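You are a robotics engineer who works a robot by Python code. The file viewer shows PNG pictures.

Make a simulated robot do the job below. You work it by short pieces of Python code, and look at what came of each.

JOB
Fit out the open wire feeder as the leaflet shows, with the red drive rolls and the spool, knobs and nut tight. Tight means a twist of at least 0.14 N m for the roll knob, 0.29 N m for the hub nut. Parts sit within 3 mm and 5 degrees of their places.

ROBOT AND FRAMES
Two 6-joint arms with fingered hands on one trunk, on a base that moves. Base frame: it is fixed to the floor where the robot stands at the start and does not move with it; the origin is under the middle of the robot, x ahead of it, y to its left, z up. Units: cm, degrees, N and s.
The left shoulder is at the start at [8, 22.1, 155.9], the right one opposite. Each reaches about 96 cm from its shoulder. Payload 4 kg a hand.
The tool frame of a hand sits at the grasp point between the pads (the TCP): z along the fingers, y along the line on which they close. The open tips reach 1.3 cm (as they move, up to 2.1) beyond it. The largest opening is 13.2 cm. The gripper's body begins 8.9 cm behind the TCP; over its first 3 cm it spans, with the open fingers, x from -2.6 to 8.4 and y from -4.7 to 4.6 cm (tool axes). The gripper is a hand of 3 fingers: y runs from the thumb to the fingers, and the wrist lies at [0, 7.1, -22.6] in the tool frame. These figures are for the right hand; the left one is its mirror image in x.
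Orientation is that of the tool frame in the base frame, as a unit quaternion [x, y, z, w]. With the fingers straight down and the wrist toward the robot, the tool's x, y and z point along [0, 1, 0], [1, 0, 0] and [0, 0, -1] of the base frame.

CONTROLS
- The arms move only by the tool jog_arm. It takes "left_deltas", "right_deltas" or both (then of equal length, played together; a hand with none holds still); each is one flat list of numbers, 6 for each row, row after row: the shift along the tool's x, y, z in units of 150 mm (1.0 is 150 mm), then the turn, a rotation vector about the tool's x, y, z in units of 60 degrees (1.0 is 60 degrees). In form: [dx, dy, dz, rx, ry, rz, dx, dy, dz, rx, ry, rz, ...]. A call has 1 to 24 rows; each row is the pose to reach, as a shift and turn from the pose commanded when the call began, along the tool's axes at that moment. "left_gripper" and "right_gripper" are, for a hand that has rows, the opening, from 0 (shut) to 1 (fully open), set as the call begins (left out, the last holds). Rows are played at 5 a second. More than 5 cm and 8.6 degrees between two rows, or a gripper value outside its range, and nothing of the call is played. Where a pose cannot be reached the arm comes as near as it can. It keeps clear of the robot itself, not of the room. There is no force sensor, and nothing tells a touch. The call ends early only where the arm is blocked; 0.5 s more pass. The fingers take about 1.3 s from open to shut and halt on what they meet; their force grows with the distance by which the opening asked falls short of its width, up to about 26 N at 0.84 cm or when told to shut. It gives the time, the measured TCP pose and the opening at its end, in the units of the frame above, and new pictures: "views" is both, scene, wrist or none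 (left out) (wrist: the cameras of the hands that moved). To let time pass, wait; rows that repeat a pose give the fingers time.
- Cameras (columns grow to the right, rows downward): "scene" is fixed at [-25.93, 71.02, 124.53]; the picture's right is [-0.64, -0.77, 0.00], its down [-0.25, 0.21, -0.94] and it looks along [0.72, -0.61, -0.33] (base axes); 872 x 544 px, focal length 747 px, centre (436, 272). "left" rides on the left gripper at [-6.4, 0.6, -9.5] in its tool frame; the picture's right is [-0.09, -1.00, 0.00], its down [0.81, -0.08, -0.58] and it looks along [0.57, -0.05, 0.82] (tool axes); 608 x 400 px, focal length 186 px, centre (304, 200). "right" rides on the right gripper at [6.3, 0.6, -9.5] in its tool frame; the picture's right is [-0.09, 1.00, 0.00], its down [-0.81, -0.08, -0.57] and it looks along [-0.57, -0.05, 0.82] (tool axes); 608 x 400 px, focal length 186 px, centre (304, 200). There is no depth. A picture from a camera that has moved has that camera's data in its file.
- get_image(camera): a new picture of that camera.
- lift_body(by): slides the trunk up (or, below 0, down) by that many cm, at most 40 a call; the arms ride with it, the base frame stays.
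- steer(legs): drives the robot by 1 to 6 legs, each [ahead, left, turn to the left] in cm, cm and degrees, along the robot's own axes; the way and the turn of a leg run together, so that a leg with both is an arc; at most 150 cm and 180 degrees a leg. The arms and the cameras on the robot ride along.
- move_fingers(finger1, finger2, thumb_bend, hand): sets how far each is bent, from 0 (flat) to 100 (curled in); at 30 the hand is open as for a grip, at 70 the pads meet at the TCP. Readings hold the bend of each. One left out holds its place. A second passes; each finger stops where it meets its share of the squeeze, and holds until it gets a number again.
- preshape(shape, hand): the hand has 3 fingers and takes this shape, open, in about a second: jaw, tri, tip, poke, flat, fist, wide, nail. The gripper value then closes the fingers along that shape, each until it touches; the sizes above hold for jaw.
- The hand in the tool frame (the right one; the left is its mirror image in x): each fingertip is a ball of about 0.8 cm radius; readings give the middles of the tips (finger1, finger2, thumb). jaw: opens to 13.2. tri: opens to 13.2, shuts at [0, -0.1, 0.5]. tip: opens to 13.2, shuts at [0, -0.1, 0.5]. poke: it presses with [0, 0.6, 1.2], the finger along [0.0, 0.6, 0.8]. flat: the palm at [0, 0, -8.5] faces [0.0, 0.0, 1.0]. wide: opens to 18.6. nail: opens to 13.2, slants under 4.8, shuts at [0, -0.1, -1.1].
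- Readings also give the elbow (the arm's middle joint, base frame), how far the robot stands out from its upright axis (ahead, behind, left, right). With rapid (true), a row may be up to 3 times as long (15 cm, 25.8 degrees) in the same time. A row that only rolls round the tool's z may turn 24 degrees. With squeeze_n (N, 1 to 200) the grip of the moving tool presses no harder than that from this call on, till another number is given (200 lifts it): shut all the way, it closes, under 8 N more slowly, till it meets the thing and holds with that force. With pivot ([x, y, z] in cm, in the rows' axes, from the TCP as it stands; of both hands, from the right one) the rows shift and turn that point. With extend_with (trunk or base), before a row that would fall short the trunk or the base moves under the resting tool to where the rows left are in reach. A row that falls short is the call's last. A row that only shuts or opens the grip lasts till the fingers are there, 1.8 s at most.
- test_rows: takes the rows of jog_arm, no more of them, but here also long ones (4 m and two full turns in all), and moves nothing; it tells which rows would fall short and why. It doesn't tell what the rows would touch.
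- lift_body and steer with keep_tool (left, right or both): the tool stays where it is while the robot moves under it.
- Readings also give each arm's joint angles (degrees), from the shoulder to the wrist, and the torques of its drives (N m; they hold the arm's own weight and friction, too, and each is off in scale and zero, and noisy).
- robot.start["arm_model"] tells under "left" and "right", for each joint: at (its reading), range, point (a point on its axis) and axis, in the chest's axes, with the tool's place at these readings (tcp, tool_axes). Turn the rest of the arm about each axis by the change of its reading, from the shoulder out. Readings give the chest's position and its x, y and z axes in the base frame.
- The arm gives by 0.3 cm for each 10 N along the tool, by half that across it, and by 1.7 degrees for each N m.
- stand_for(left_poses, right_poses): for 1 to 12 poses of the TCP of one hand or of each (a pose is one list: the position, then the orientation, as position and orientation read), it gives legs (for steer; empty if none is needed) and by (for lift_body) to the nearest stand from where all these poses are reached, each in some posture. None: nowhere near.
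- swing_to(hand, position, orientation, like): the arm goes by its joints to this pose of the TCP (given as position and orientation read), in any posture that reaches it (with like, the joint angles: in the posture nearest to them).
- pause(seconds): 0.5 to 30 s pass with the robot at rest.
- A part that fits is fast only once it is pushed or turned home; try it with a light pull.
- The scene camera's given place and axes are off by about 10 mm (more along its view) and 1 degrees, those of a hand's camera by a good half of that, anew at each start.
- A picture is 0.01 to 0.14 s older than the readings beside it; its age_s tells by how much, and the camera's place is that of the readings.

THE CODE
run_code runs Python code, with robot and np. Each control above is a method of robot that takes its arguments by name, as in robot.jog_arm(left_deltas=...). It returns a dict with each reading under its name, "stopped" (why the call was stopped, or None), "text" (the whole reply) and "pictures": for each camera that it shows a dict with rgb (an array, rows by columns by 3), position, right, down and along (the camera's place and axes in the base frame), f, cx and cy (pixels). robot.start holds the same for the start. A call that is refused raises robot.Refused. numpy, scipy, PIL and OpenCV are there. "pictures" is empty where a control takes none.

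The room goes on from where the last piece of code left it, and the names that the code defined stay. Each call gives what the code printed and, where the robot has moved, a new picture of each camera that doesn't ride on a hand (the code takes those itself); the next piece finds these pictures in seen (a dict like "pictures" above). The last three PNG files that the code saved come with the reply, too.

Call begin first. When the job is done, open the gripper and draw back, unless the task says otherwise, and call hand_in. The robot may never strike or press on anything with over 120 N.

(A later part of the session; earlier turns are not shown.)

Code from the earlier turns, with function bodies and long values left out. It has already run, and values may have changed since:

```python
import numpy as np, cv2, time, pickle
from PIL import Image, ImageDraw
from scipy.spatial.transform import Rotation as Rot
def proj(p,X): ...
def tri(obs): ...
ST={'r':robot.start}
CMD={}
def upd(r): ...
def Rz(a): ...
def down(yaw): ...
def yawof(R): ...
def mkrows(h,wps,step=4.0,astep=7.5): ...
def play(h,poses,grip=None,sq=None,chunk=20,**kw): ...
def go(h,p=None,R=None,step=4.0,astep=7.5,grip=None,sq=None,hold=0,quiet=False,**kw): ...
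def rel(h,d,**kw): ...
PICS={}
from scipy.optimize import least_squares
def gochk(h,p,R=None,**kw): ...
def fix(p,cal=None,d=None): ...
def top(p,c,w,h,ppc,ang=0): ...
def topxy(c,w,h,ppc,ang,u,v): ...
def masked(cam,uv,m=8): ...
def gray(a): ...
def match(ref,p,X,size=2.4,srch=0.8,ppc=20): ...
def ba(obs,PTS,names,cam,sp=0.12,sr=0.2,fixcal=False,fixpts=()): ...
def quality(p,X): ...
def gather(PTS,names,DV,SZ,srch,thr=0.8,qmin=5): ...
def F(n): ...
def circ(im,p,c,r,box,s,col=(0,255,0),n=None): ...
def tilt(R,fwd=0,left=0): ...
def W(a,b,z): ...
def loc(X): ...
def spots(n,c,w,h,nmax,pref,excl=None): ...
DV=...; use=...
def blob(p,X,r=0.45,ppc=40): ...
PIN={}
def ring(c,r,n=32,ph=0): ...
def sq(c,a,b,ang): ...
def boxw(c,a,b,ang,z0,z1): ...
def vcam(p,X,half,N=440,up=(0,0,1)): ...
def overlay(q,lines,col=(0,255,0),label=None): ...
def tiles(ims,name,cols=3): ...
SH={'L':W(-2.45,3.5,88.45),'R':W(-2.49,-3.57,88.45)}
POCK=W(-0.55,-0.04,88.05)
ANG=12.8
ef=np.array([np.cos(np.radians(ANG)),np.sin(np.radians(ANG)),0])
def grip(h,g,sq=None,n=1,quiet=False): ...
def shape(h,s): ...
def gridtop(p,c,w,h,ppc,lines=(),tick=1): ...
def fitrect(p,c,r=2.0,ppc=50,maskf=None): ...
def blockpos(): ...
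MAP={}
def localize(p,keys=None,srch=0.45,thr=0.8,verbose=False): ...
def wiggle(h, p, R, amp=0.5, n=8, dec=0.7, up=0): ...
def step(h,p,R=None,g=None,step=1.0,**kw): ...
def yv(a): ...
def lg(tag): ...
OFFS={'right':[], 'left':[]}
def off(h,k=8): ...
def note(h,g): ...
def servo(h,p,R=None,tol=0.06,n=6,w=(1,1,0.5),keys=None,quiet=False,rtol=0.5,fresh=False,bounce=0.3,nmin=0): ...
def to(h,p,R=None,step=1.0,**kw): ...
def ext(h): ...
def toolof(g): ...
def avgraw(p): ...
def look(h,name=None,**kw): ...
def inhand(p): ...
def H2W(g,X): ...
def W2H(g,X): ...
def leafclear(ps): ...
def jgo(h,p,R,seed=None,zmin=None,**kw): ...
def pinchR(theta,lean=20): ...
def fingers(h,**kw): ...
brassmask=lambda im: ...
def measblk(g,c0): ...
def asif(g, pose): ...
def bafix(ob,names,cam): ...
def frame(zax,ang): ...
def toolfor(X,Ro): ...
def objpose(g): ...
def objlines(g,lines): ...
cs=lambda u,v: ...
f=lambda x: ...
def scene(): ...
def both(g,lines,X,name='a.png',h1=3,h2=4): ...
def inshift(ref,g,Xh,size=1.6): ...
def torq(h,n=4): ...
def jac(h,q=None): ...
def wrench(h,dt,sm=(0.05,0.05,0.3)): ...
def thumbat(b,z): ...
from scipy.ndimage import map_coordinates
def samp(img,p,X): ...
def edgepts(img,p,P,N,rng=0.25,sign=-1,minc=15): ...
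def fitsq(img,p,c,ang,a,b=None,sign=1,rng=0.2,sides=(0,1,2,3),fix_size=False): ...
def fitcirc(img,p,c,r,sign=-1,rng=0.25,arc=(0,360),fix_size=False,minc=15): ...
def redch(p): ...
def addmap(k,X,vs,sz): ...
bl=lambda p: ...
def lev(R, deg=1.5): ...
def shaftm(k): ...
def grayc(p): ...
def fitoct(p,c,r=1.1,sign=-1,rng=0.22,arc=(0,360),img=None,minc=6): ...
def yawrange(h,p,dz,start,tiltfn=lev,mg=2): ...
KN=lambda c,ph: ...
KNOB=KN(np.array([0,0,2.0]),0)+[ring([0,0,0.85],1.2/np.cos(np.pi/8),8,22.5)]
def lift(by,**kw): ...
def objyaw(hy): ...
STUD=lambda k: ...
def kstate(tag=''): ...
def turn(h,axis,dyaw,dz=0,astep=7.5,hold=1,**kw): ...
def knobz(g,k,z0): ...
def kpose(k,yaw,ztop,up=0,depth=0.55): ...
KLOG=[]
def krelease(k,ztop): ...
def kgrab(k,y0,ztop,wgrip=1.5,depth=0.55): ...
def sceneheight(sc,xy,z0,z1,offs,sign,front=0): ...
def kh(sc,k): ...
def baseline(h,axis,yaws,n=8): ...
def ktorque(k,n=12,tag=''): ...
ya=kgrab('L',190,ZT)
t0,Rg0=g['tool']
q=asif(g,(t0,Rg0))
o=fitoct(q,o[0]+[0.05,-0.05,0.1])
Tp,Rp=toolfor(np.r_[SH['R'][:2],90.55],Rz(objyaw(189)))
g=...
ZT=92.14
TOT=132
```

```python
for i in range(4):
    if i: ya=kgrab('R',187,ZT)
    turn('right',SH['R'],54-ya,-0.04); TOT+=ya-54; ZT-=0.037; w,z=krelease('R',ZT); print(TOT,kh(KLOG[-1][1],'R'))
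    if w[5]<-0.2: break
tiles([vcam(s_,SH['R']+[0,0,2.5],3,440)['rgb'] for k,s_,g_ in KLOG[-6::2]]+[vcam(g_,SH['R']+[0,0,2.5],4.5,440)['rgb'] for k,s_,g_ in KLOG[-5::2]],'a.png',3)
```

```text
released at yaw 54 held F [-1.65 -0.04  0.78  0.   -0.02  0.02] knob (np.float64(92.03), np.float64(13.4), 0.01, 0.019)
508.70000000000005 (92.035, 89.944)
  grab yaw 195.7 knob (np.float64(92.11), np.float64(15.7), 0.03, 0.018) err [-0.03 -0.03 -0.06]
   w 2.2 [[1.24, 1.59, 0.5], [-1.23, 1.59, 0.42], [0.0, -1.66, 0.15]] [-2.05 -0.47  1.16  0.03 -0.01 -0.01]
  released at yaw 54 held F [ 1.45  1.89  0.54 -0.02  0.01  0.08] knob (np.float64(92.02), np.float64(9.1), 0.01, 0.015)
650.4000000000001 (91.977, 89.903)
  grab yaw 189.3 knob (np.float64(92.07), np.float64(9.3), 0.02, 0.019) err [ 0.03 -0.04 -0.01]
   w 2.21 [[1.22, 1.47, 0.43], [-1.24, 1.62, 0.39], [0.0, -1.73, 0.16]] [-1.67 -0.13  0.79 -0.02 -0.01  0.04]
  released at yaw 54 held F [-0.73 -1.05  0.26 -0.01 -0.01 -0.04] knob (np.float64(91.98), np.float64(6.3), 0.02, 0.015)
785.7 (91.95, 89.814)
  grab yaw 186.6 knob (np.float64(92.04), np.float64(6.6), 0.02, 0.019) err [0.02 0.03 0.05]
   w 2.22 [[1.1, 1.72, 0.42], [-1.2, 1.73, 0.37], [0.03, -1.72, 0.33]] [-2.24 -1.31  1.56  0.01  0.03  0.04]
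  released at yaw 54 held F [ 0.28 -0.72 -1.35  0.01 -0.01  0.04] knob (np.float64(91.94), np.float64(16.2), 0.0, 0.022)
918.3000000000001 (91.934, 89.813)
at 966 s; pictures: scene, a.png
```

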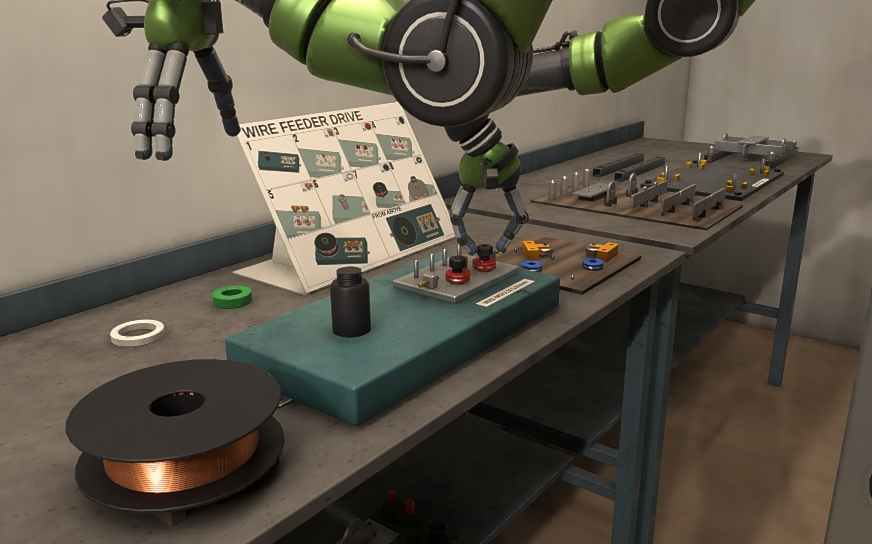

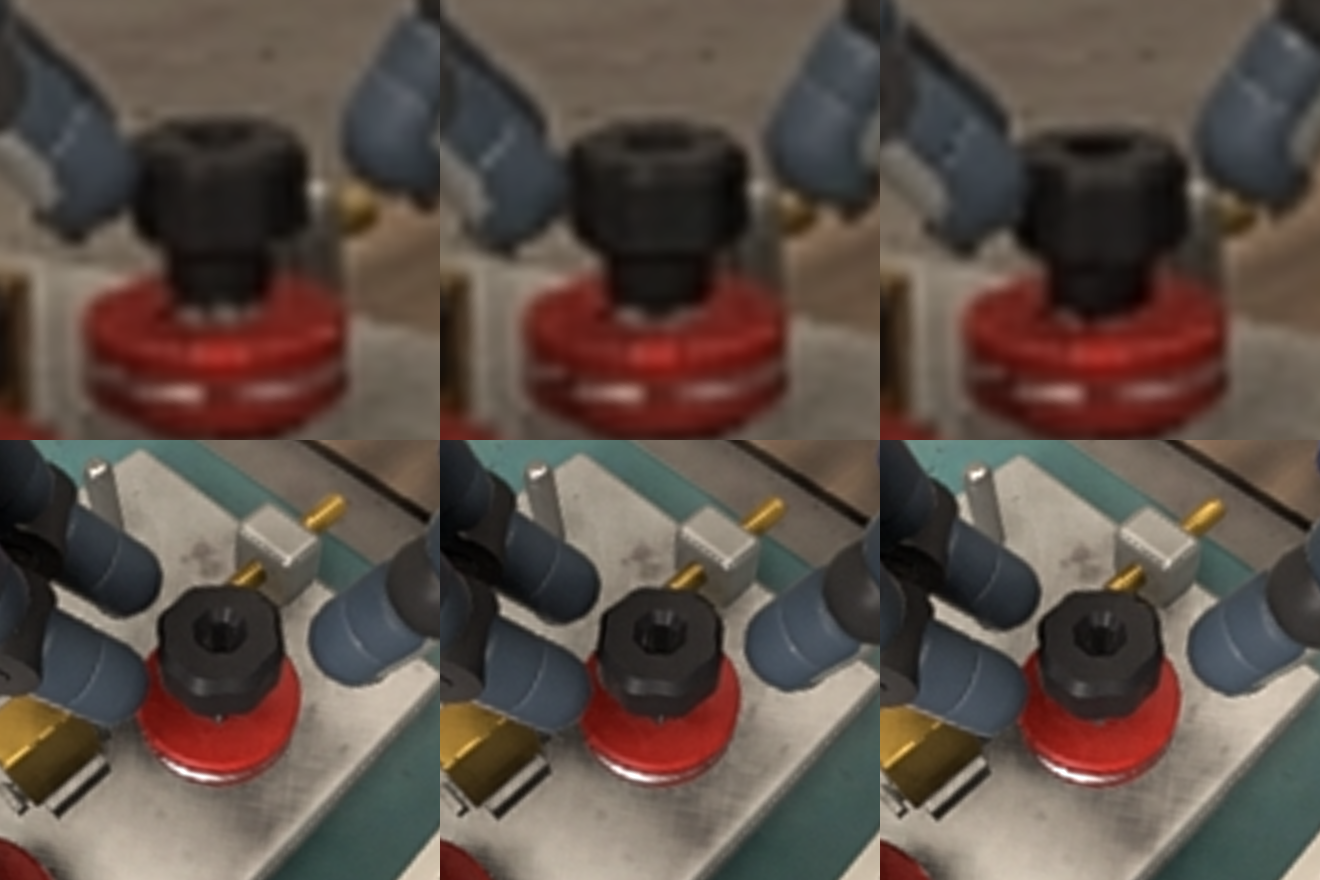

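```python
turn('right',SH['R'],137,0,astep=8.4,hold=0)
BASE=baseline('right',SH['R'],[190,168,146,124,102,80,57],10)
ZT=91.93; done=False
for s_ in range(3):
    ya=kgrab('R',187,ZT); ktorque('R',8)
    while yawof(CMD['right'][1])%360>72:
        turn('right',SH['R'],-22.5,-0.006); TOT+=22.5; w,lag=ktorque('R',10,str(round(TOT)))
        if w[5]<-0.27: done=True; break
    if done: break
    ZT-=0.035; w,z=krelease('R',ZT); print(kh(KLOG[-1][1],'R'))
```

```text
baseline resid [0.04 0.07 0.02 0.04 0.01 0.01 0.02]
  grab yaw 196.8 knob (np.float64(91.98), np.float64(16.8), 0.02, 0.018) err [ 0.   -0.06  0.06]
   w 1.98 [[1.17, 1.57, 0.42], [-1.24, 1.68, 0.47], [-0.03, -1.7, 0.25]] [-2.35 -0.31  0.37 -0.02 -0.01 -0.04]
   yaw 197 F [-2.77 -0.4   0.74  0.    0.02  0.  ] knob z 92.04 ph 17.0 lag 0.0 fit 0.011 w 1.97
  941 yaw 174 F [ 0.46  1.19  0.95 -0.02 -0.01 -0.05] knob z 92.03 ph 42.2 lag 2.7 fit 0.013 w 1.96
  963 yaw 152 F [ 1.56  0.81  0.7  -0.01 -0.   -0.02] knob z 92.03 ph 18.3 lag 1.3 fit 0.013 w 1.91
  986 yaw 129 F [ 2.89 -0.26  0.03 -0.01  0.02 -0.07] knob z 91.81 ph 42.8 lag 3.4 fit 0.022 w 1.95
  1008 yaw 107 F [ 2.54  0.85 -1.44  0.02  0.03 -0.09] knob z 91.92 ph 20.3 lag 3.5 fit 0.015 w 1.95
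  1031 yaw 84 F [ 2.53  0.59  2.11  0.02  0.03 -0.09] knob z 91.77 ph 44.7 lag 5.2 fit 0.024 w 1.92
  1053 yaw 62 F [ 1.58 -1.19  0.93  0.02  0.02 -0.09] knob z 91.87 ph 19.7 lag 2.6 fit 0.021 w 1.85
  released at yaw 62 held F [ 1.78  0.46  0.41 -0.01  0.01 -0.01] knob (np.float64(91.53), np.float64(21.5), 0.01, 0.032)
(91.887, 89.813)
  grab yaw 156.4 knob (np.float64(91.95), np.float64(21.4), 0.01, 0.018) err [-0.01 -0.02  0.02]
   w 2.16 [[1.19, 1.58, 0.39], [-1.19, 1.64, 0.39], [0.01, -1.6, 0.21]] [-0.66  0.25  0.05 -0.03  0.02 -0.07]
   yaw 156 F [-1.06  0.31  1.17 -0.01  0.   -0.03] knob z 91.99 ph 20.6 lag -0.6 fit 0.014 w 2.15
  1076 yaw 134 F [-0.98 -1.81  1.19  0.03  0.01 -0.04] knob z 91.85 ph 42.5 lag -1.3 fit 0.039 w 2.05
  1098 yaw 111 F [-2.68  0.01  1.17 -0.   -0.   -0.21] knob z 91.75 ph 29.6 lag 8.1 fit 0.030 w 2.11
  1121 yaw 89 F [ 3.51 -0.86 -1.05  0.04  0.04 -0.28] knob z 91.74 ph 22.2 lag -21.8 fit 0.024 w 2.02
at 1107 s; pictures: scene
```

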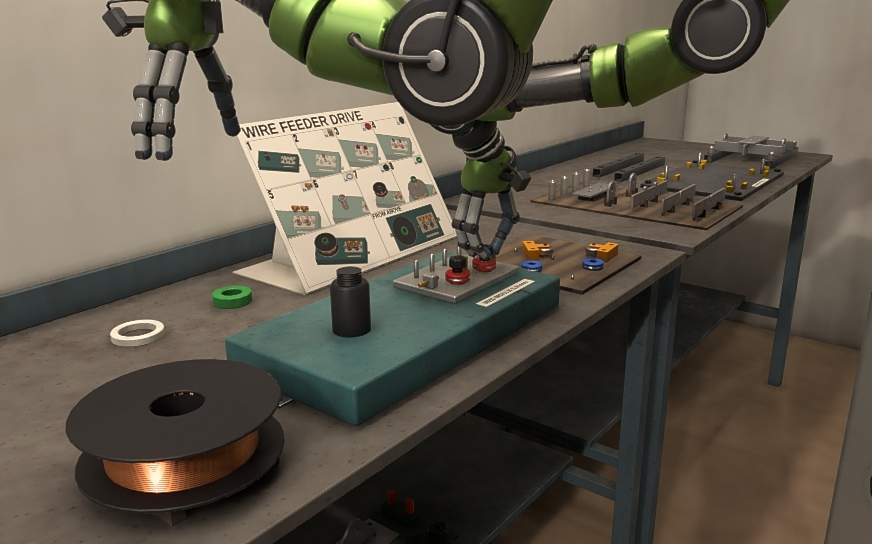

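```python
t1=torq('right',20); grip('right',2.9/13.2); t2=torq('right',20); print(wrench('right',t1-t2,sm=(0.05,0.05,1.0)),wrench('right',t2-BASE(yawof(CMD['right'][1])%360),sm=(0.05,0.05,1.0)))
rel('right',[0,0,1.5],step=0.7); gochk('right',(55,-2,96),down(110)); grip('right',1.0)
g=look('right','KK'); print(knobz(g,'R',91.87),knobz(g,'L',91.87),kh(scene(),'R'),kh(scene(),'L'))
P_=np.r_[POCK[:2],95.0]-1.0*ef; R_=tilt(down(103),48)
gochk('right',P_,R_)
g=look('right','KK2')
GB=boxw(POCK,1.2,2.0,ANG,88.2,90.72)
q=vcam(g,POCK+[0,0,1.7]-1.0*ef,6.5,1300); Image.fromarray(overlay(q,GB)[300:1000]).save('a.png')
```

```text
right g 0.22 w 2.72 bend [64.0, 62.0, 62.0] tips [[1.15, 1.83, 0.5], [-1.22, 2.24, 0.49], [-0.01, -2.13, 0.3]]
[ 3.45 -0.67 -1.25  0.01  0.02 -0.22] [-0.02 -0.08 -0.08  0.01  0.01 -0.04]
right t 1129.2 pos [53.16 -3.78 93.3 ] yaw 88.9 err [ 0.05 -0.01 -0.07] rot [ 0.06 -0.2   0.12] w 2.87 q [-28.7, 22.2, 0.0, 61.7, -33.7, -102.8, -62.2]
right t 1130.3 pos [54.92 -2.05 95.84] yaw 110.1 err [-0.08 -0.05 -0.16] rot [-0.27  0.19  0.15] w 2.87 q [-31.0, 22.1, 0.0, 66.0, -39.4, -95.6, -80.4]
right g 1.0 w 13.11 bend [30.0, 30.0, 30.0] tips [[1.16, 7.38, 0.56], [-1.25, 7.45, 0.55], [0.03, -7.51, 0.27]]
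(np.float64(91.79), np.float64(23.1), 0.08, 0.022) (np.float64(91.75), np.float64(3.7), 0.04, 0.024) (91.871, 89.811) (91.861, 89.847)
right t 1133.6 pos [53.34 -0.06 94.98] yaw 102.9 err [-0.01 -0.03 -0.02] rot [ 0.17 -0.04  0.01] w 13.1 q [-42.6, 0.0, 0.0, 80.9, -60.5, -75.0, -28.0]
at 1134 s; pictures: scene, a.png
```

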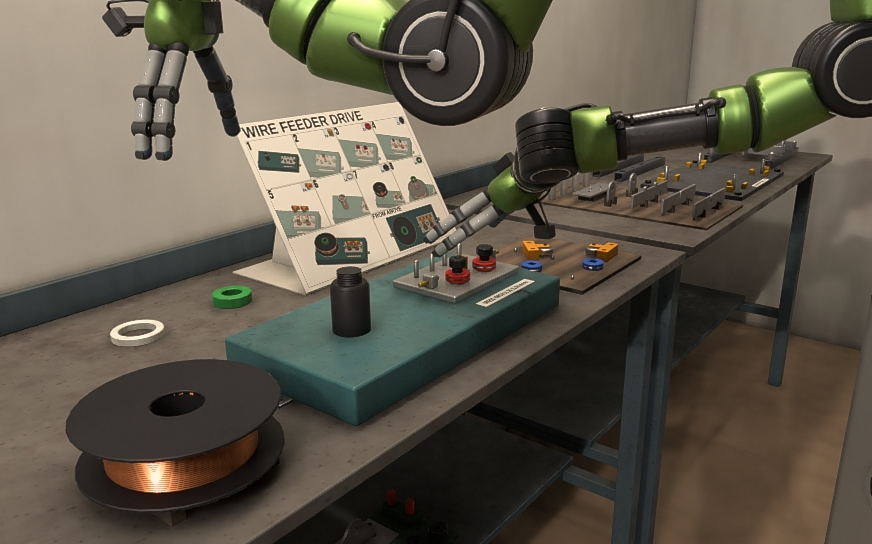

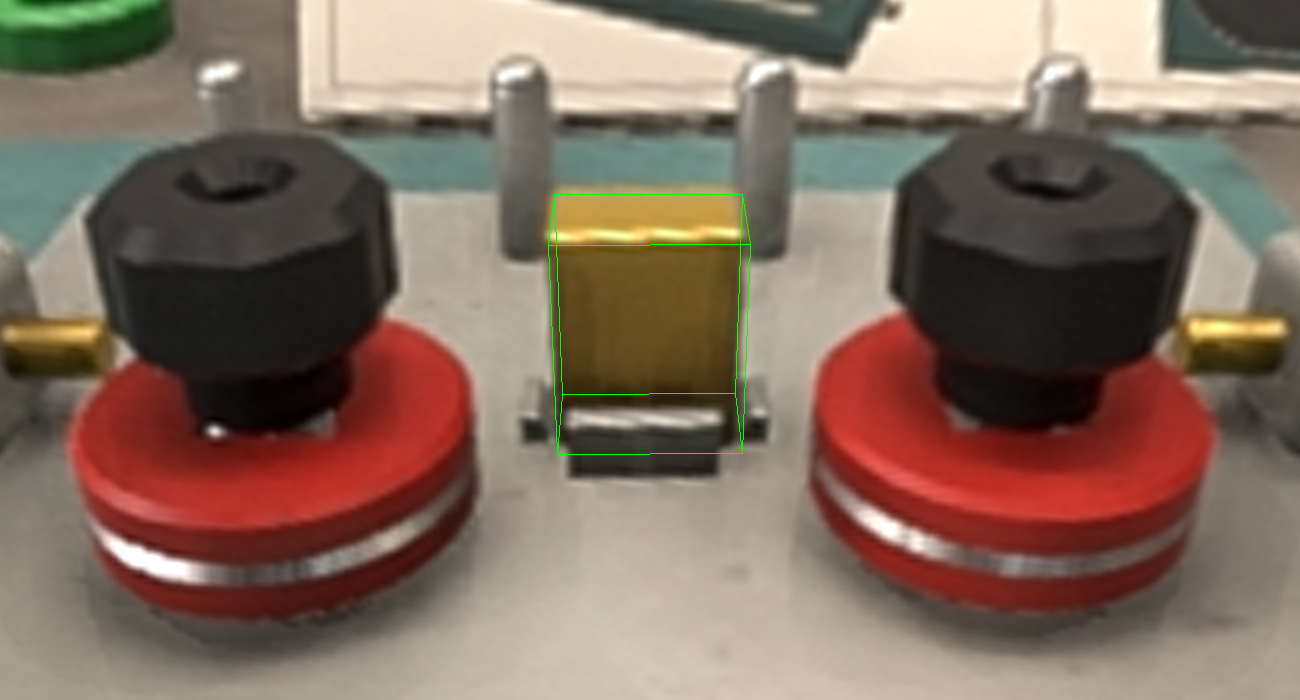

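```python
def orch(p): a=p['rgb'].astype(np.float32); return a[...,0]-0.8*a[...,2]
ARM={}
for nm,k1,k2,vs in (('A','A1','A2',['Ba','Bb','Be','Bd','blk0']),('B','B1','B2',['Bd','Bc','Be','Ba'])):
    H=[]
    for k in (k1,k2):
        ob=[]
        for n in vs:
            p=F(n) if n in DV else PICS[n]
            if quality(p,use[k])>5:
                c_=fitcirc(orch(p),p,use[k],0.4,sign=1); ob.append((p,*proj(p,c_[0]))); print(k,n,c_)
        X,e=tri(ob); H.append(X); print('   ',X,e)
    d=H[1]-H[0]; ARM[nm]=((H[0]+H[1])/2,np.degrees(np.arctan2(d[1],d[0]))); print(nm,ARM[nm],np.linalg.norm(d))
print([np.linalg.norm(PIN[a]-PIN[b]) for a,b in (('P1','P2'),('P3','P4'))])
cA,aA=ARM['A']; p=F('Ba'); print(fitsq(orch(p),p,cA,aA,5.9,2.0,sign=-1))
def armm(c,ang):  # ang: heading of the back face's normal; c: middle of the top
    f=yv(ang); l=yv(ang+90); c=np.array(c,float)
    return boxw(c,2.0,5.9,ang,c[2]-1.95,c[2])+[ring(c+1.91*l,0.4),ring(c-1.91*l,0.4),sq(c-2.25*f,2.5,1.4,ang),ring(c-2.8*f-[0,0,0.6],1.5),ring(c-2.8*f-[0,0,1.5],1.5)]
tiles([overlay(vcam(p,cA-yv(aA+90)-[0,0,.8],4.5,440),armm(cA,aA+90)) for p in (F('Ba'),F('Bb'),F('Te'),F('Ta'),F('De'),PICS['kn1'])],'a.png',3)
```

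```text
A1 Ba (array([ 63.6 , -25.47,  84.78]), np.float64(0.41), 0.005, 60)
A1 Bb (array([ 63.6 , -25.49,  84.78]), np.float64(0.362), 0.01, 60)
A1 Be (array([ 63.59, -25.47,  84.78]), np.float64(0.39), 0.007, 60)
A1 Bd (array([ 63.58, -25.46,  84.78]), np.float64(0.367), 0.014, 60)
A1 blk0 (array([ 63.62, -25.49,  84.78]), np.float64(0.427), 0.003, 60)
    [ 63.59 -25.47  84.76] [0.002, 0.002, 0.008, 0.013, 0.02]
A2 Ba (array([ 66.7 , -27.72,  84.78]), np.float64(0.421), 0.002, 60)
A2 Bb (array([ 66.7 , -27.7 ,  84.78]), np.float64(0.391), 0.007, 60)
A2 Be (array([ 66.68, -27.7 ,  84.78]), np.float64(0.384), 0.007, 60)
A2 Bd (array([ 66.7 , -27.69,  84.78]), np.float64(0.359), 0.015, 60)
A2 blk0 (array([ 66.7 , -27.71,  84.78]), np.float64(0.435), 0.002, 60)
    [ 66.69 -27.71  84.78] [0.014, 0.002, 0.015, 0.017, 0.009]
A (array([ 65.14, -26.59,  84.77]), np.float64(-35.763348443507724)) 3.8207432926772444
B1 Bd (array([ 54.56, -34.72,  84.75]), np.float64(0.419), 0.002, 60)
B1 Bc (array([ 54.56, -34.7 ,  84.75]), np.float64(0.398), 0.005, 60)
B1 Ba (array([ 54.56, -34.68,  84.75]), np.float64(0.369), 0.011, 60)
    [ 54.56 -34.7   84.75] [0.018, 0.006, 0.021]
B2 Bd (array([ 55.73, -38.34,  84.79]), np.float64(0.419), 0.003, 60)
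B2 Bc (array([ 55.74, -38.33,  84.79]), np.float64(0.404), 0.006, 60)
    [ 55.73 -38.35  84.77] [0.007, 0.007]
B (array([ 55.14, -36.52,  84.76]), np.float64(-72.07506181477642)) 3.829375959028665
[np.float64(3.8448813460776687), np.float64(3.8381243865842865)]
(array([ 65.15, -26.59,  84.77]), np.float64(-35.9), np.float64(5.86), np.float64(2.05), 0.006)
at 1134 s; pictures: a.png
```

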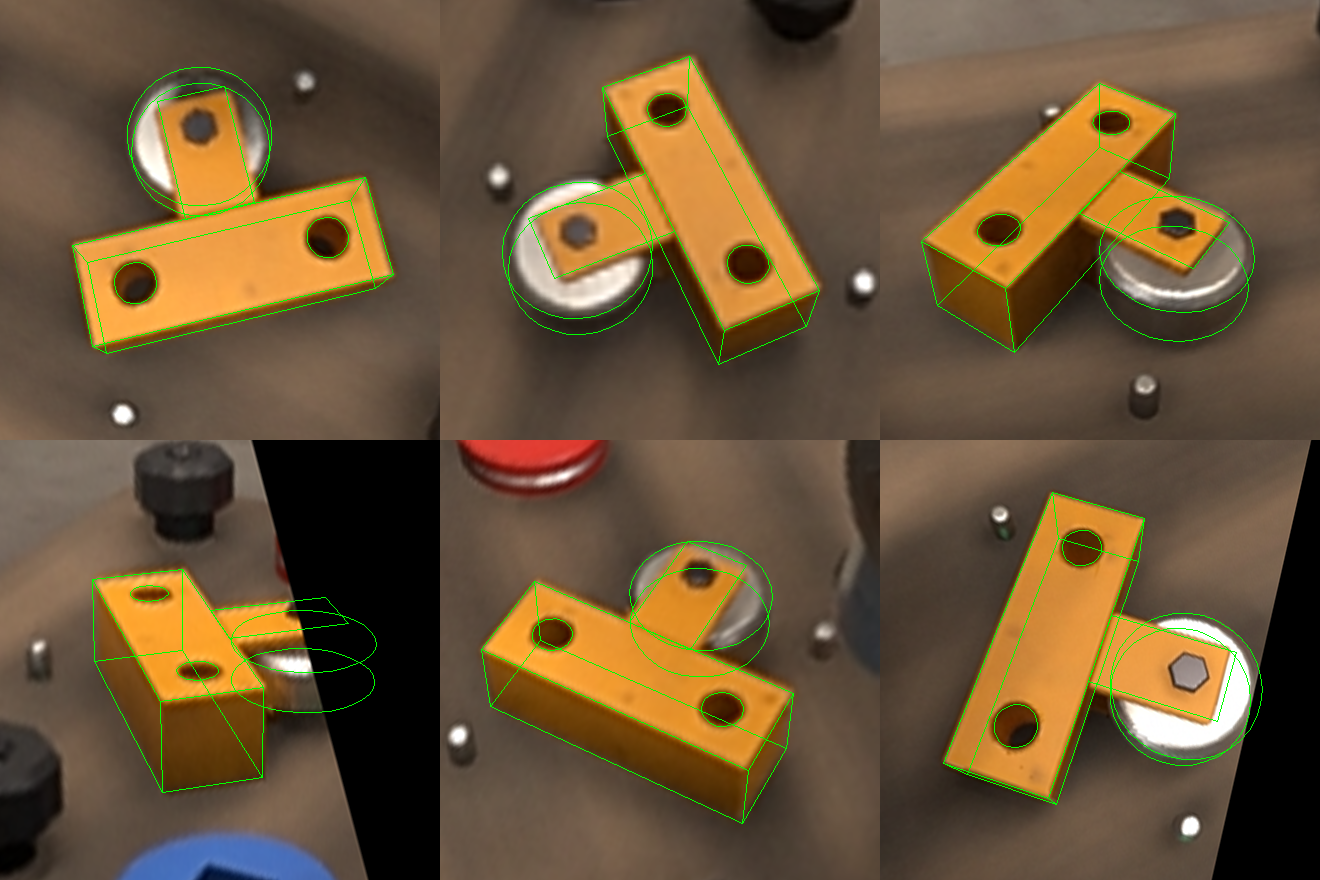

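```python
gochk('right',(55,-3,99),down(125))
gochk('right',(62,-24,99),down(140),grip=7.0/13.2)
lift(-8)
for k in ('A1','A2'): MAP.pop(k,None)
cA,aA=ARM['A']; gy=aA+180; Rg=lev(down(gy),1.0)
T=cA.copy(); T[2]=84.6
gochk('right',T+[0,0,3.2],Rg)
OFFS['right']=[]
g=servo('right',T+[0,0,2.0],Rg,tol=0.08,n=4,nmin=1)
def fitarm(p,c,ang):
    """ang: direction of the bar; returns middle of the two holes, direction, spacing"""
    H=[fitcirc(orch(p),p,np.array(c)+s*1.91*yv(ang),0.41,sign=1,rng=0.22)[0] for s in (-1,1)]
    d=H[1]-H[0]; return (H[0]+H[1])/2,round(ang+(np.degrees(np.arctan2(d[1],d[0]))-ang+180)%360-180,2),round(float(np.linalg.norm(d)),3)
print(fitarm(g,cA,aA))
both(g,armm(cA,aA+90),cA-[0,0,.5],h1=6,h2=7)
```

```text
right t 1135.8 pos [55.05 -3.04 98.9 ] yaw 125.2 err [ 0.05 -0.04 -0.1 ] rot [ 0.1  -0.33  0.17] w 13.1 q [-30.1, 17.4, 0.0, 77.9, -39.9, -90.5, -97.0]
right t 1137.6 pos [ 62.01 -23.97  98.96] yaw 140.1 err [ 0.01  0.03 -0.04] rot [ 0.3  -0.11  0.05] w 6.72 q [-2.8, 16.0, 0.0, 80.1, -28.0, -66.9, -132.6]
[0.38, 0.14, 148.83] [-74.1, 9.9]
right t 1140.4 pos [ 65.21 -26.87  87.75] yaw 144.0 err [ 0.07 -0.28 -0.05] rot [ 0.02 -0.24 -0.24] w 6.98 q [1.0, 21.5, 0.0, 66.7, -25.5, -57.0, -136.8]
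servo it 4 n 0 tool [ 65.25 -26.42  86.56] err [ 0.1   0.17 -0.04] rot [ 0.16  0.1  -0.13] off [ 0.06 -0.08 -0.15]
(array([ 65.16, -26.54,  84.77]), np.float64(-35.68), 3.818)
at 1145 s; pictures: scene, a.png
```

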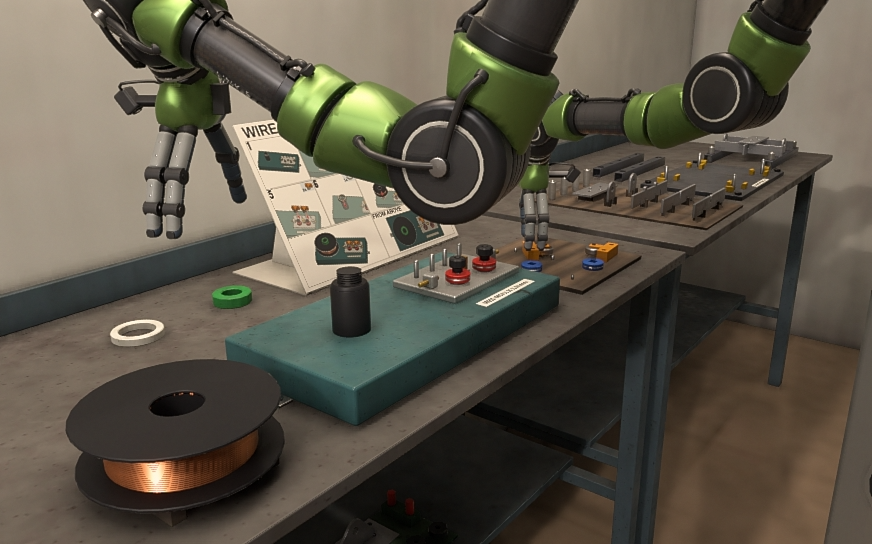

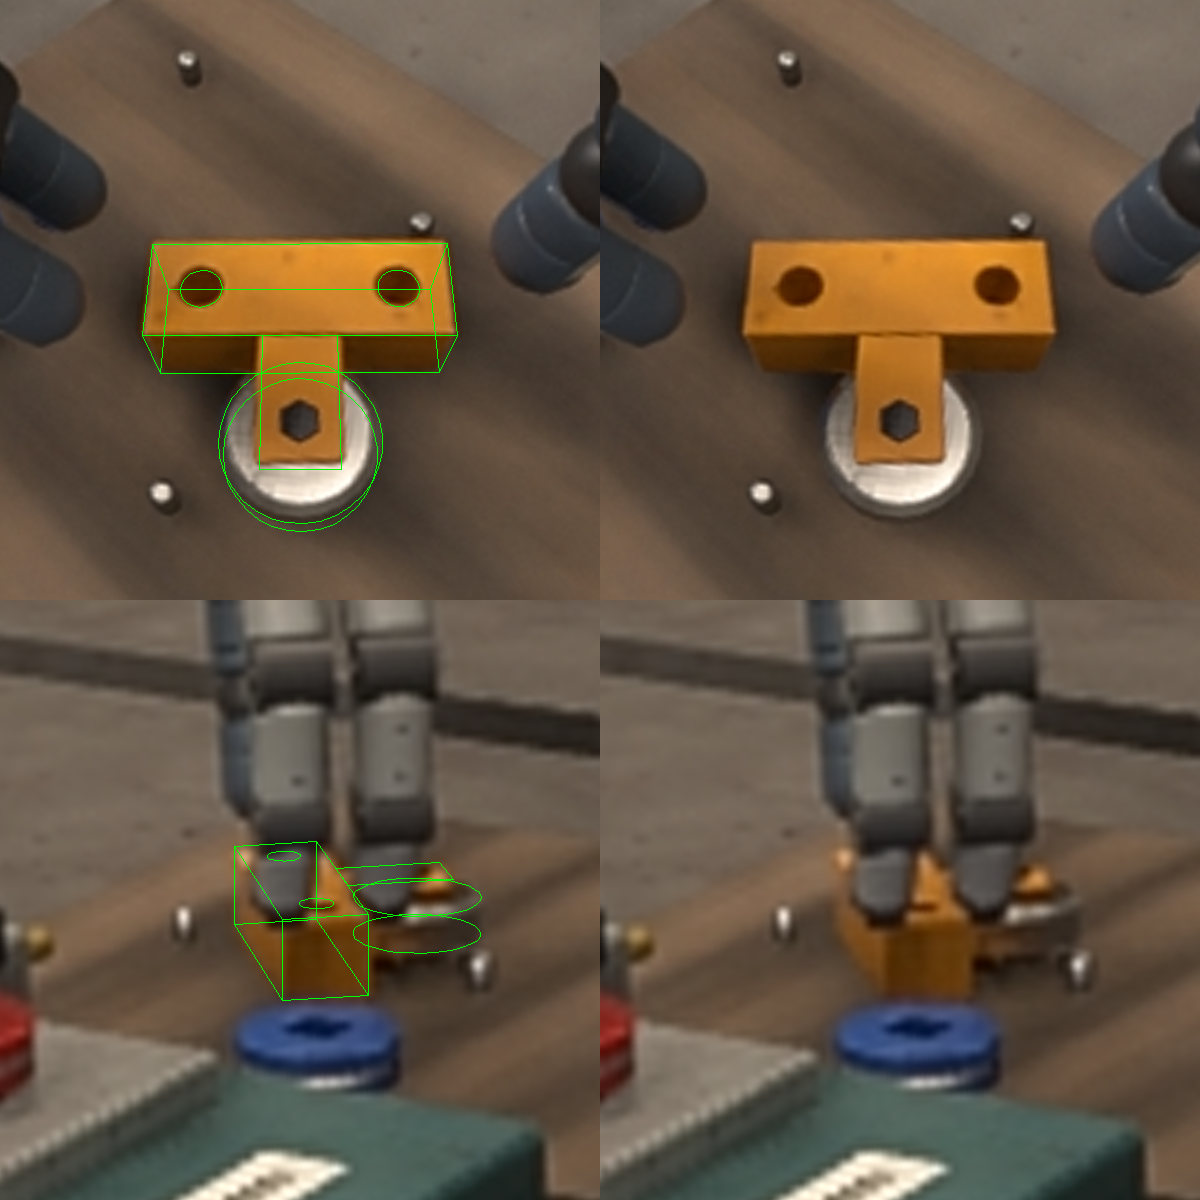

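```python
for k in ('A1','A2'): addmap(k,use[k],['Ba','Bb','Be','Bd','De'],1.5)
g=servo('right',T+[0,0,2.0],Rg,tol=0.06,n=4)
base=torq('right',3)
to('right',T,step=0.5); g=servo('right',T,Rg,tol=0.04,w=(1,1,0.5),n=6,bounce=0.2); print(wrench('right',torq('right',3)-base),fitarm(g,cA,aA))
for k in ('A1','A2'): MAP.pop(k,None)
r=grip('right',5.9/13.2,sq=200)
r=grip('right',5.3/13.2)
t0,Rg0=g['tool']; g=look('right','armA'); q=asif(g,(t0,Rg0)); print(g['tool'][0],fitarm(q,cA,aA))
for dz in (0.6,0.0,0.0):
    rel('right',[0,0,dz],step=0.3,quiet=True); upd(robot.pause(seconds=2)); g=look('right'); q=asif(g,(t0,Rg0))
    print(ST['r']['right_fingertips'],ST['r']['right_gripper_width']); print('  ',fitarm(q,cA,aA))
o=fitarm(q,cA,aA)
OBJ=(Rg0.inv().apply(o[0]-[0,0,1.95]-t0),Rg0.inv()*Rz(o[1]+90))
ARMM=armm([0,0,1.95],0)
both(g,objlines(g,ARMM),objpose(g)[0]+[0,0,1.2],h1=5,h2=6)
```

```text
servo it 4 n 2 tool [ 65.2  -26.61  86.72] err [ 0.05 -0.02  0.12] rot [-0.17 -0.14  0.34] off [ 0.13  0.05 -0.16]
servo it 5 n 2 tool [ 65.16 -26.61  84.57] err [ 0.01 -0.02 -0.03] rot [ 0.14 -0.11 -0.11] off [ 0.14 -0.03 -0.09]
[ 0.57 -0.19 -0.91 -0.02  0.   -0.08] (array([ 65.15, -26.58,  84.77]), np.float64(-35.8), 3.809)
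right g 0.447 w 5.86 bend [52.0, 52.0, 52.0] tips [[1.24, 3.88, 0.52], [-1.18, 3.75, 0.51], [-0.01, -3.83, 0.38]]
right g 0.402 w 5.4 bend [53.0, 53.0, 54.0] tips [[1.18, 3.6, 0.46], [-1.25, 3.58, 0.64], [0.04, -3.65, 0.42]]
[ 65.14 -26.64  84.6 ] (array([ 65.07, -26.53,  84.77]), np.float64(-35.45), 3.809)
[[1.2, 3.51, 0.54], [-1.18, 3.53, 0.57], [0.04, -3.65, 0.42]] 5.41
   (array([ 65.05, -26.59,  84.77]), np.float64(-35.02), 3.795)
[[1.2, 3.51, 0.54], [-1.18, 3.53, 0.57], [0.04, -3.65, 0.42]] 5.48
   (array([ 65.03, -26.62,  84.77]), np.float64(-34.7), 3.799)
[[1.2, 3.51, 0.54], [-1.18, 3.53, 0.57], [0.04, -3.65, 0.42]] 5.48
   (array([ 65.03, -26.62,  84.77]), np.float64(-34.74), 3.8)
at 1167 s; pictures: scene, a.png
```

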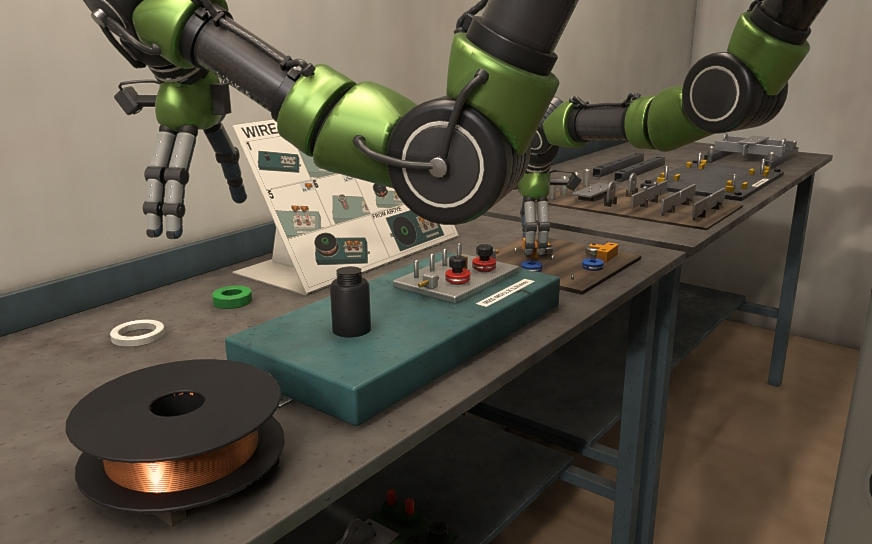

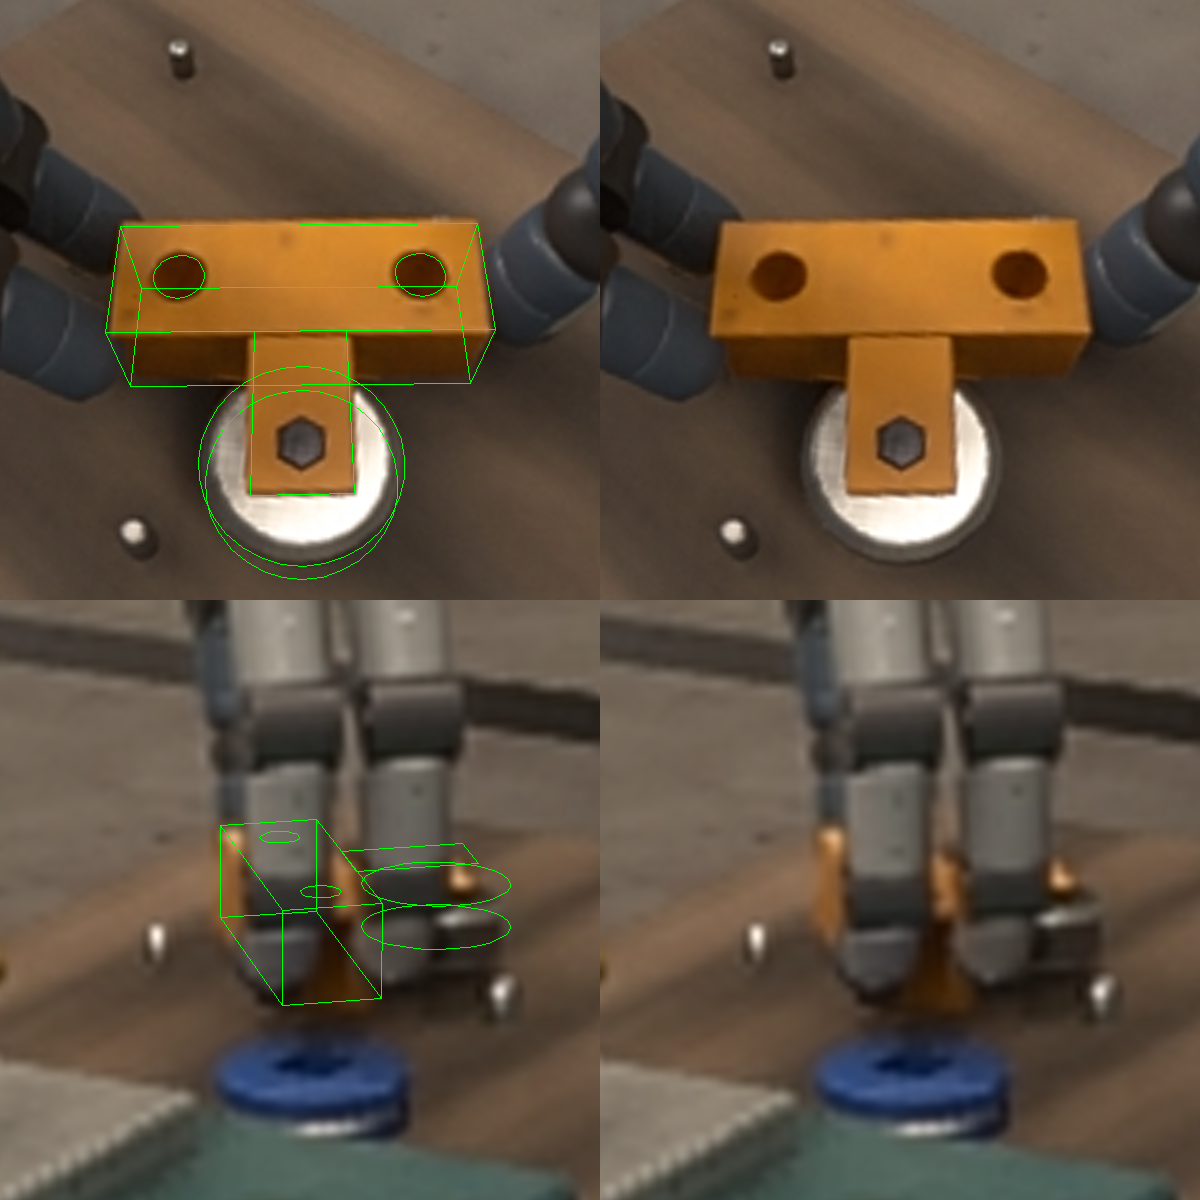

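```python
rel('right',[0,0,-0.68],step=0.3,quiet=True)
grip('right',6.3/13.2)
g=look('right'); o=fitarm(g,cA,aA); print(o,g['tool'][0])
c_=o[0].copy(); c_[2]=84.6
Rg=lev(down(o[1]+180),1.0)
for i in range(4):
    g=look('right'); o=fitarm(g,cA,aA); e=o[0]-g['tool'][0]; e[2]=84.6-g['tool'][0][2]; print(e)
    if np.abs(e[:2]).max()<0.04 and abs(e[2])<0.1: break
    pc=CMD['right'][0]+0.8*e; play('right',mkrows('right',[(pc+[0,0,.2],Rg),(pc,Rg)],1,4))
r=grip('right',5.8/13.2); r=grip('right',4.9/13.2)
t0,Rg0=g['tool']; g=look('right','armA'); q=asif(g,(t0,Rg0)); print(g['tool'][0],fitarm(q,cA,aA))
for dz in (0.7,0.0,0.0):
    rel('right',[0,0,dz],step=0.3,quiet=True); upd(robot.pause(seconds=2)); g=look('right'); q=asif(g,(t0,Rg0))
    print(ST['r']['right_fingertips'],ST['r']['right_gripper_width']); print('  ',fitarm(q,cA,aA))
o=fitarm(q,cA,aA)
OBJ=(Rg0.inv().apply(o[0]-[0,0,1.95]-t0),Rg0.inv()*Rz(o[1]+90))
both(g,objlines(g,ARMM),objpose(g)[0]+[0,0,1.2],h1=5,h2=6)
```

```text
right g 0.477 w 6.13 bend [51.0, 51.0, 51.0] tips [[1.19, 3.88, 0.5], [-1.2, 3.91, 0.45], [0.04, -4.02, 0.35]]
(array([ 65.16, -26.44,  84.77]), np.float64(-34.98), 3.816) [ 65.24 -26.53  84.47]
[-0.08  0.08  0.13]
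[ 0.12  0.15 -0.08]
[-0.03 -0.06  0.03]
[-0.04 -0.01  0.13]
right g 0.439 w 5.87 bend [52.0, 52.0, 52.0] tips [[1.24, 3.69, 0.49], [-1.2, 3.73, 0.52], [-0.01, -3.81, 0.47]]
right g 0.371 w 5.23 bend [54.0, 54.0, 54.0] tips [[1.25, 3.52, 0.51], [-1.23, 3.44, 0.52], [0.01, -3.37, 0.41]]
[ 65.09 -26.4   84.66] (array([ 64.83, -26.52,  84.77]), np.float64(-32.93), 3.744)
[[1.25, 3.52, 0.51], [-1.23, 3.44, 0.52], [-0.01, -3.46, 0.39]] 5.23
   (array([ 64.83, -26.57,  84.77]), np.float64(-33.02), 3.726)
[[1.25, 3.52, 0.51], [-1.23, 3.44, 0.52], [-0.01, -3.46, 0.39]] 5.23
   (array([ 64.84, -26.57,  84.77]), np.float64(-33.03), 3.726)
[[1.25, 3.52, 0.51], [-1.23, 3.44, 0.52], [-0.01, -3.46, 0.39]] 5.23
   (array([ 64.83, -26.57,  84.77]), np.float64(-33.03), 3.725)
at 1181 s; pictures: scene, a.png
```

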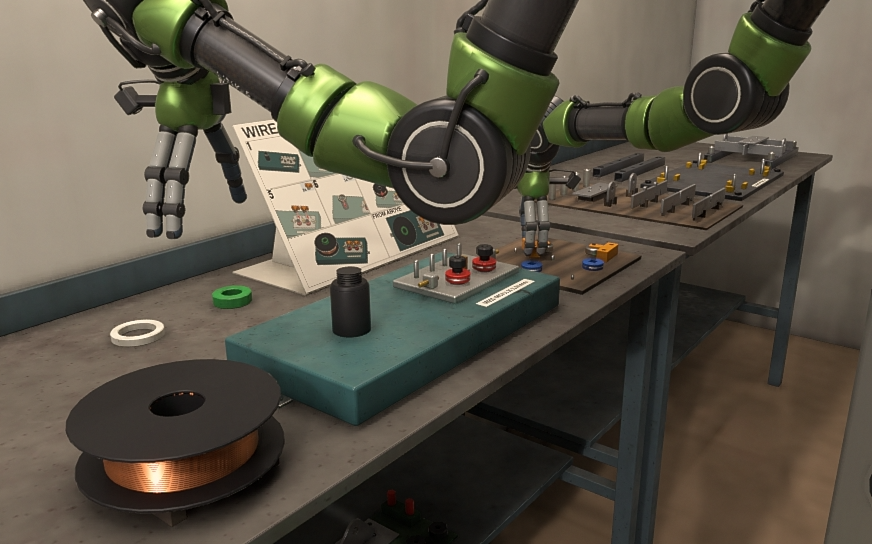

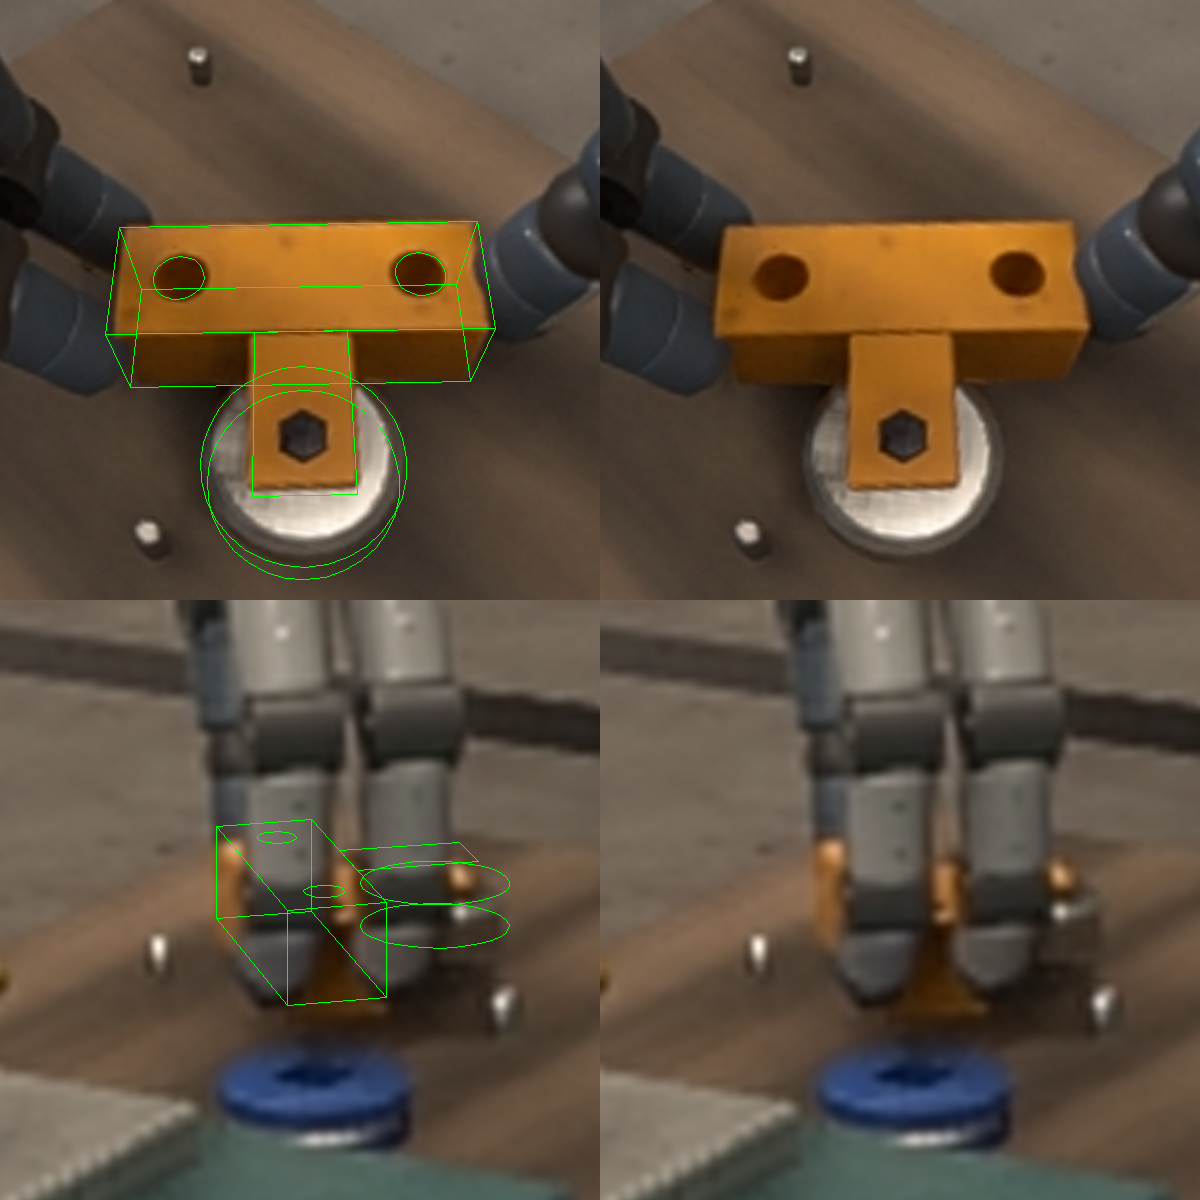

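```python
lib13=r'''
from scipy.ndimage import gaussian_filter1d
def seg(a,b,n=10): 
    a=np.array(a,float);b=np.array(b,float); u=np.linspace(0.08,0.92,n)[:,None]; return np.c_[a+(b-a)*u,np.tile((b-a)/np.linalg.norm(b-a),(n,1))]
def arc(c,r,n=16,a0=0,a1=360):
    th=np.radians(np.linspace(a0,a1,n,endpoint=False)); return np.c_[np.array(c,float)+r*np.c_[np.cos(th),np.sin(th),0*th],-np.sin(th),np.cos(th),0*th]
def fitmodel(p,M,t,R,rng=(3.5,2.2,1.6),prior=(1,1,1,10,10,10),ret=False):
    img=p['rgb'].astype(np.float32); t0_,R0_=np.array(t,float),R; x=np.zeros(6)
    pose=lambda x:(t0_+x[:3],Rot.from_rotvec(np.radians(x[3:]))*R0_)
    for rg in rng:
        t,R=pose(x); X=t+R.apply(M[:,:3]); U=proj(p,X); T=proj(p,X+0.01*R.apply(M[:,3:]))-U; T/=np.linalg.norm(T,axis=1)[:,None]; N=np.c_[-T[:,1],T[:,0]]
        s=np.linspace(-rg,rg,41); UV=U[:,None,:]+s[None,:,None]*N[:,None,:]-0.5
        V=np.stack([map_coordinates(img[...,c],[UV[...,1],UV[...,0]],order=1,mode='nearest') for c in range(3)],-1)
        G=np.linalg.norm(gaussian_filter1d(V,0.35/(s[1]-s[0]),axis=1,order=1,mode='nearest'),axis=2)/(s[1]-s[0])
        j=G.argmax(1); w=np.clip(G-0.6*G.max(1)[:,None],0,None)*(abs(s[None,:]-s[j][:,None])<1.2); d=(w@s)/np.maximum(w.sum(1),1e-9)
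        ok=(G.max(1)>6)&(j>1)&(j<39); Q=U+d[:,None]*N
        def f(x):
            t,R=pose(x); r=((proj(p,t+R.apply(M[ok,:3]))-Q[ok])*N[ok]).sum(1)/0.3; f.r=r*0.3
            return np.r_[np.sign(r)*np.sqrt(np.log1p(r**2)),x/np.array(prior)]
        x=least_squares(lambda x:np.r_[((proj(p,pose(x)[0]+pose(x)[1].apply(M[ok,:3]))-Q[ok])*N[ok]).sum(1)/0.6,x/np.array(prior)],x).x
        x=least_squares(f,x).x
    f(x); t,R=pose(x)
    return t,R,(int(ok.sum()),round(float(np.median(abs(f.r))),2))
'''
open('lib13.py','w').write(lib13); exec(lib13)
H_=1.95
ARME=np.vstack([seg((1.025,-2.93,H_),(1.025,2.93,H_),20),seg((-1.025,-2.93,H_),(-1.025,-0.85,H_),7),seg((-1.025,0.85,H_),(-1.025,2.93,H_),7),
 arc((0,1.912,H_),0.41),arc((0,-1.912,H_),0.41),seg((-1.1,0.77,H_),(-3.4,0.77,H_),8),seg((-1.1,-0.77,H_),(-3.4,-0.77,H_),8),seg((-3.42,-0.77,H_),(-3.42,0.77,H_),8),
 seg((-1.025,-2.93,0),(-1.025,-1.5,0),8),seg((-1.025,1.5,0),(-1.025,2.93,0),8),seg((-1,2.93,H_),(1,2.93,H_),5),seg((-1,-2.93,H_),(1,-2.93,H_),5)])
for n in ['Be','Te','kn1','Bd']:
    p=F(n) if n in DV else PICS[n]
    t,R,e=fitmodel(p,ARME,cA-[0,0,H_],Rz(aA+90)); print(n,t,R.as_euler('ZYX',degrees=True),e)
t,R,e=fitmodel(g,ARME,objpose(g)[0]-[0,0,.26]+0.17*yv(aA+90),objpose(g)[1]); print(t,R.as_euler('ZYX',degrees=True),e)
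def setobj(g,t,R):
    global OBJ
    tt,Rt=g['tool']; OBJ=(Rt.inv().apply(t-tt),Rt.inv()*R)
setobj(g,t,R)
ARMM=boxw([0,0],2.05,5.86,0,0,H_)+[ring([0,1.912,H_],.41),ring([0,-1.912,H_],.41),sq([-2.22,0,H_],2.4,1.54,0),ring([-2.72,0,1.35],1.45)]
both(g,objlines(g,ARMM),objpose(g)[0]+[0,0,1.2],h1=5,h2=6)
```

```text
Be [ 65.12 -26.58  82.85] [54.39 -0.39  0.27] (116, 0.16)
Te [ 65.18 -26.6   82.8 ] [54.23 -0.   -0.08] (111, 0.1)
kn1 [ 65.2  -26.6   82.73] [54.17 -0.09 -1.69] (116, 0.27)
Bd [ 64.99 -26.56  83.07] [54.76 -1.13  0.94] (116, 0.11)
[ 64.92 -26.27  83.56] [56.94 -2.29 -0.35] (116, 0.22)
at 1181 s; pictures: a.png
```

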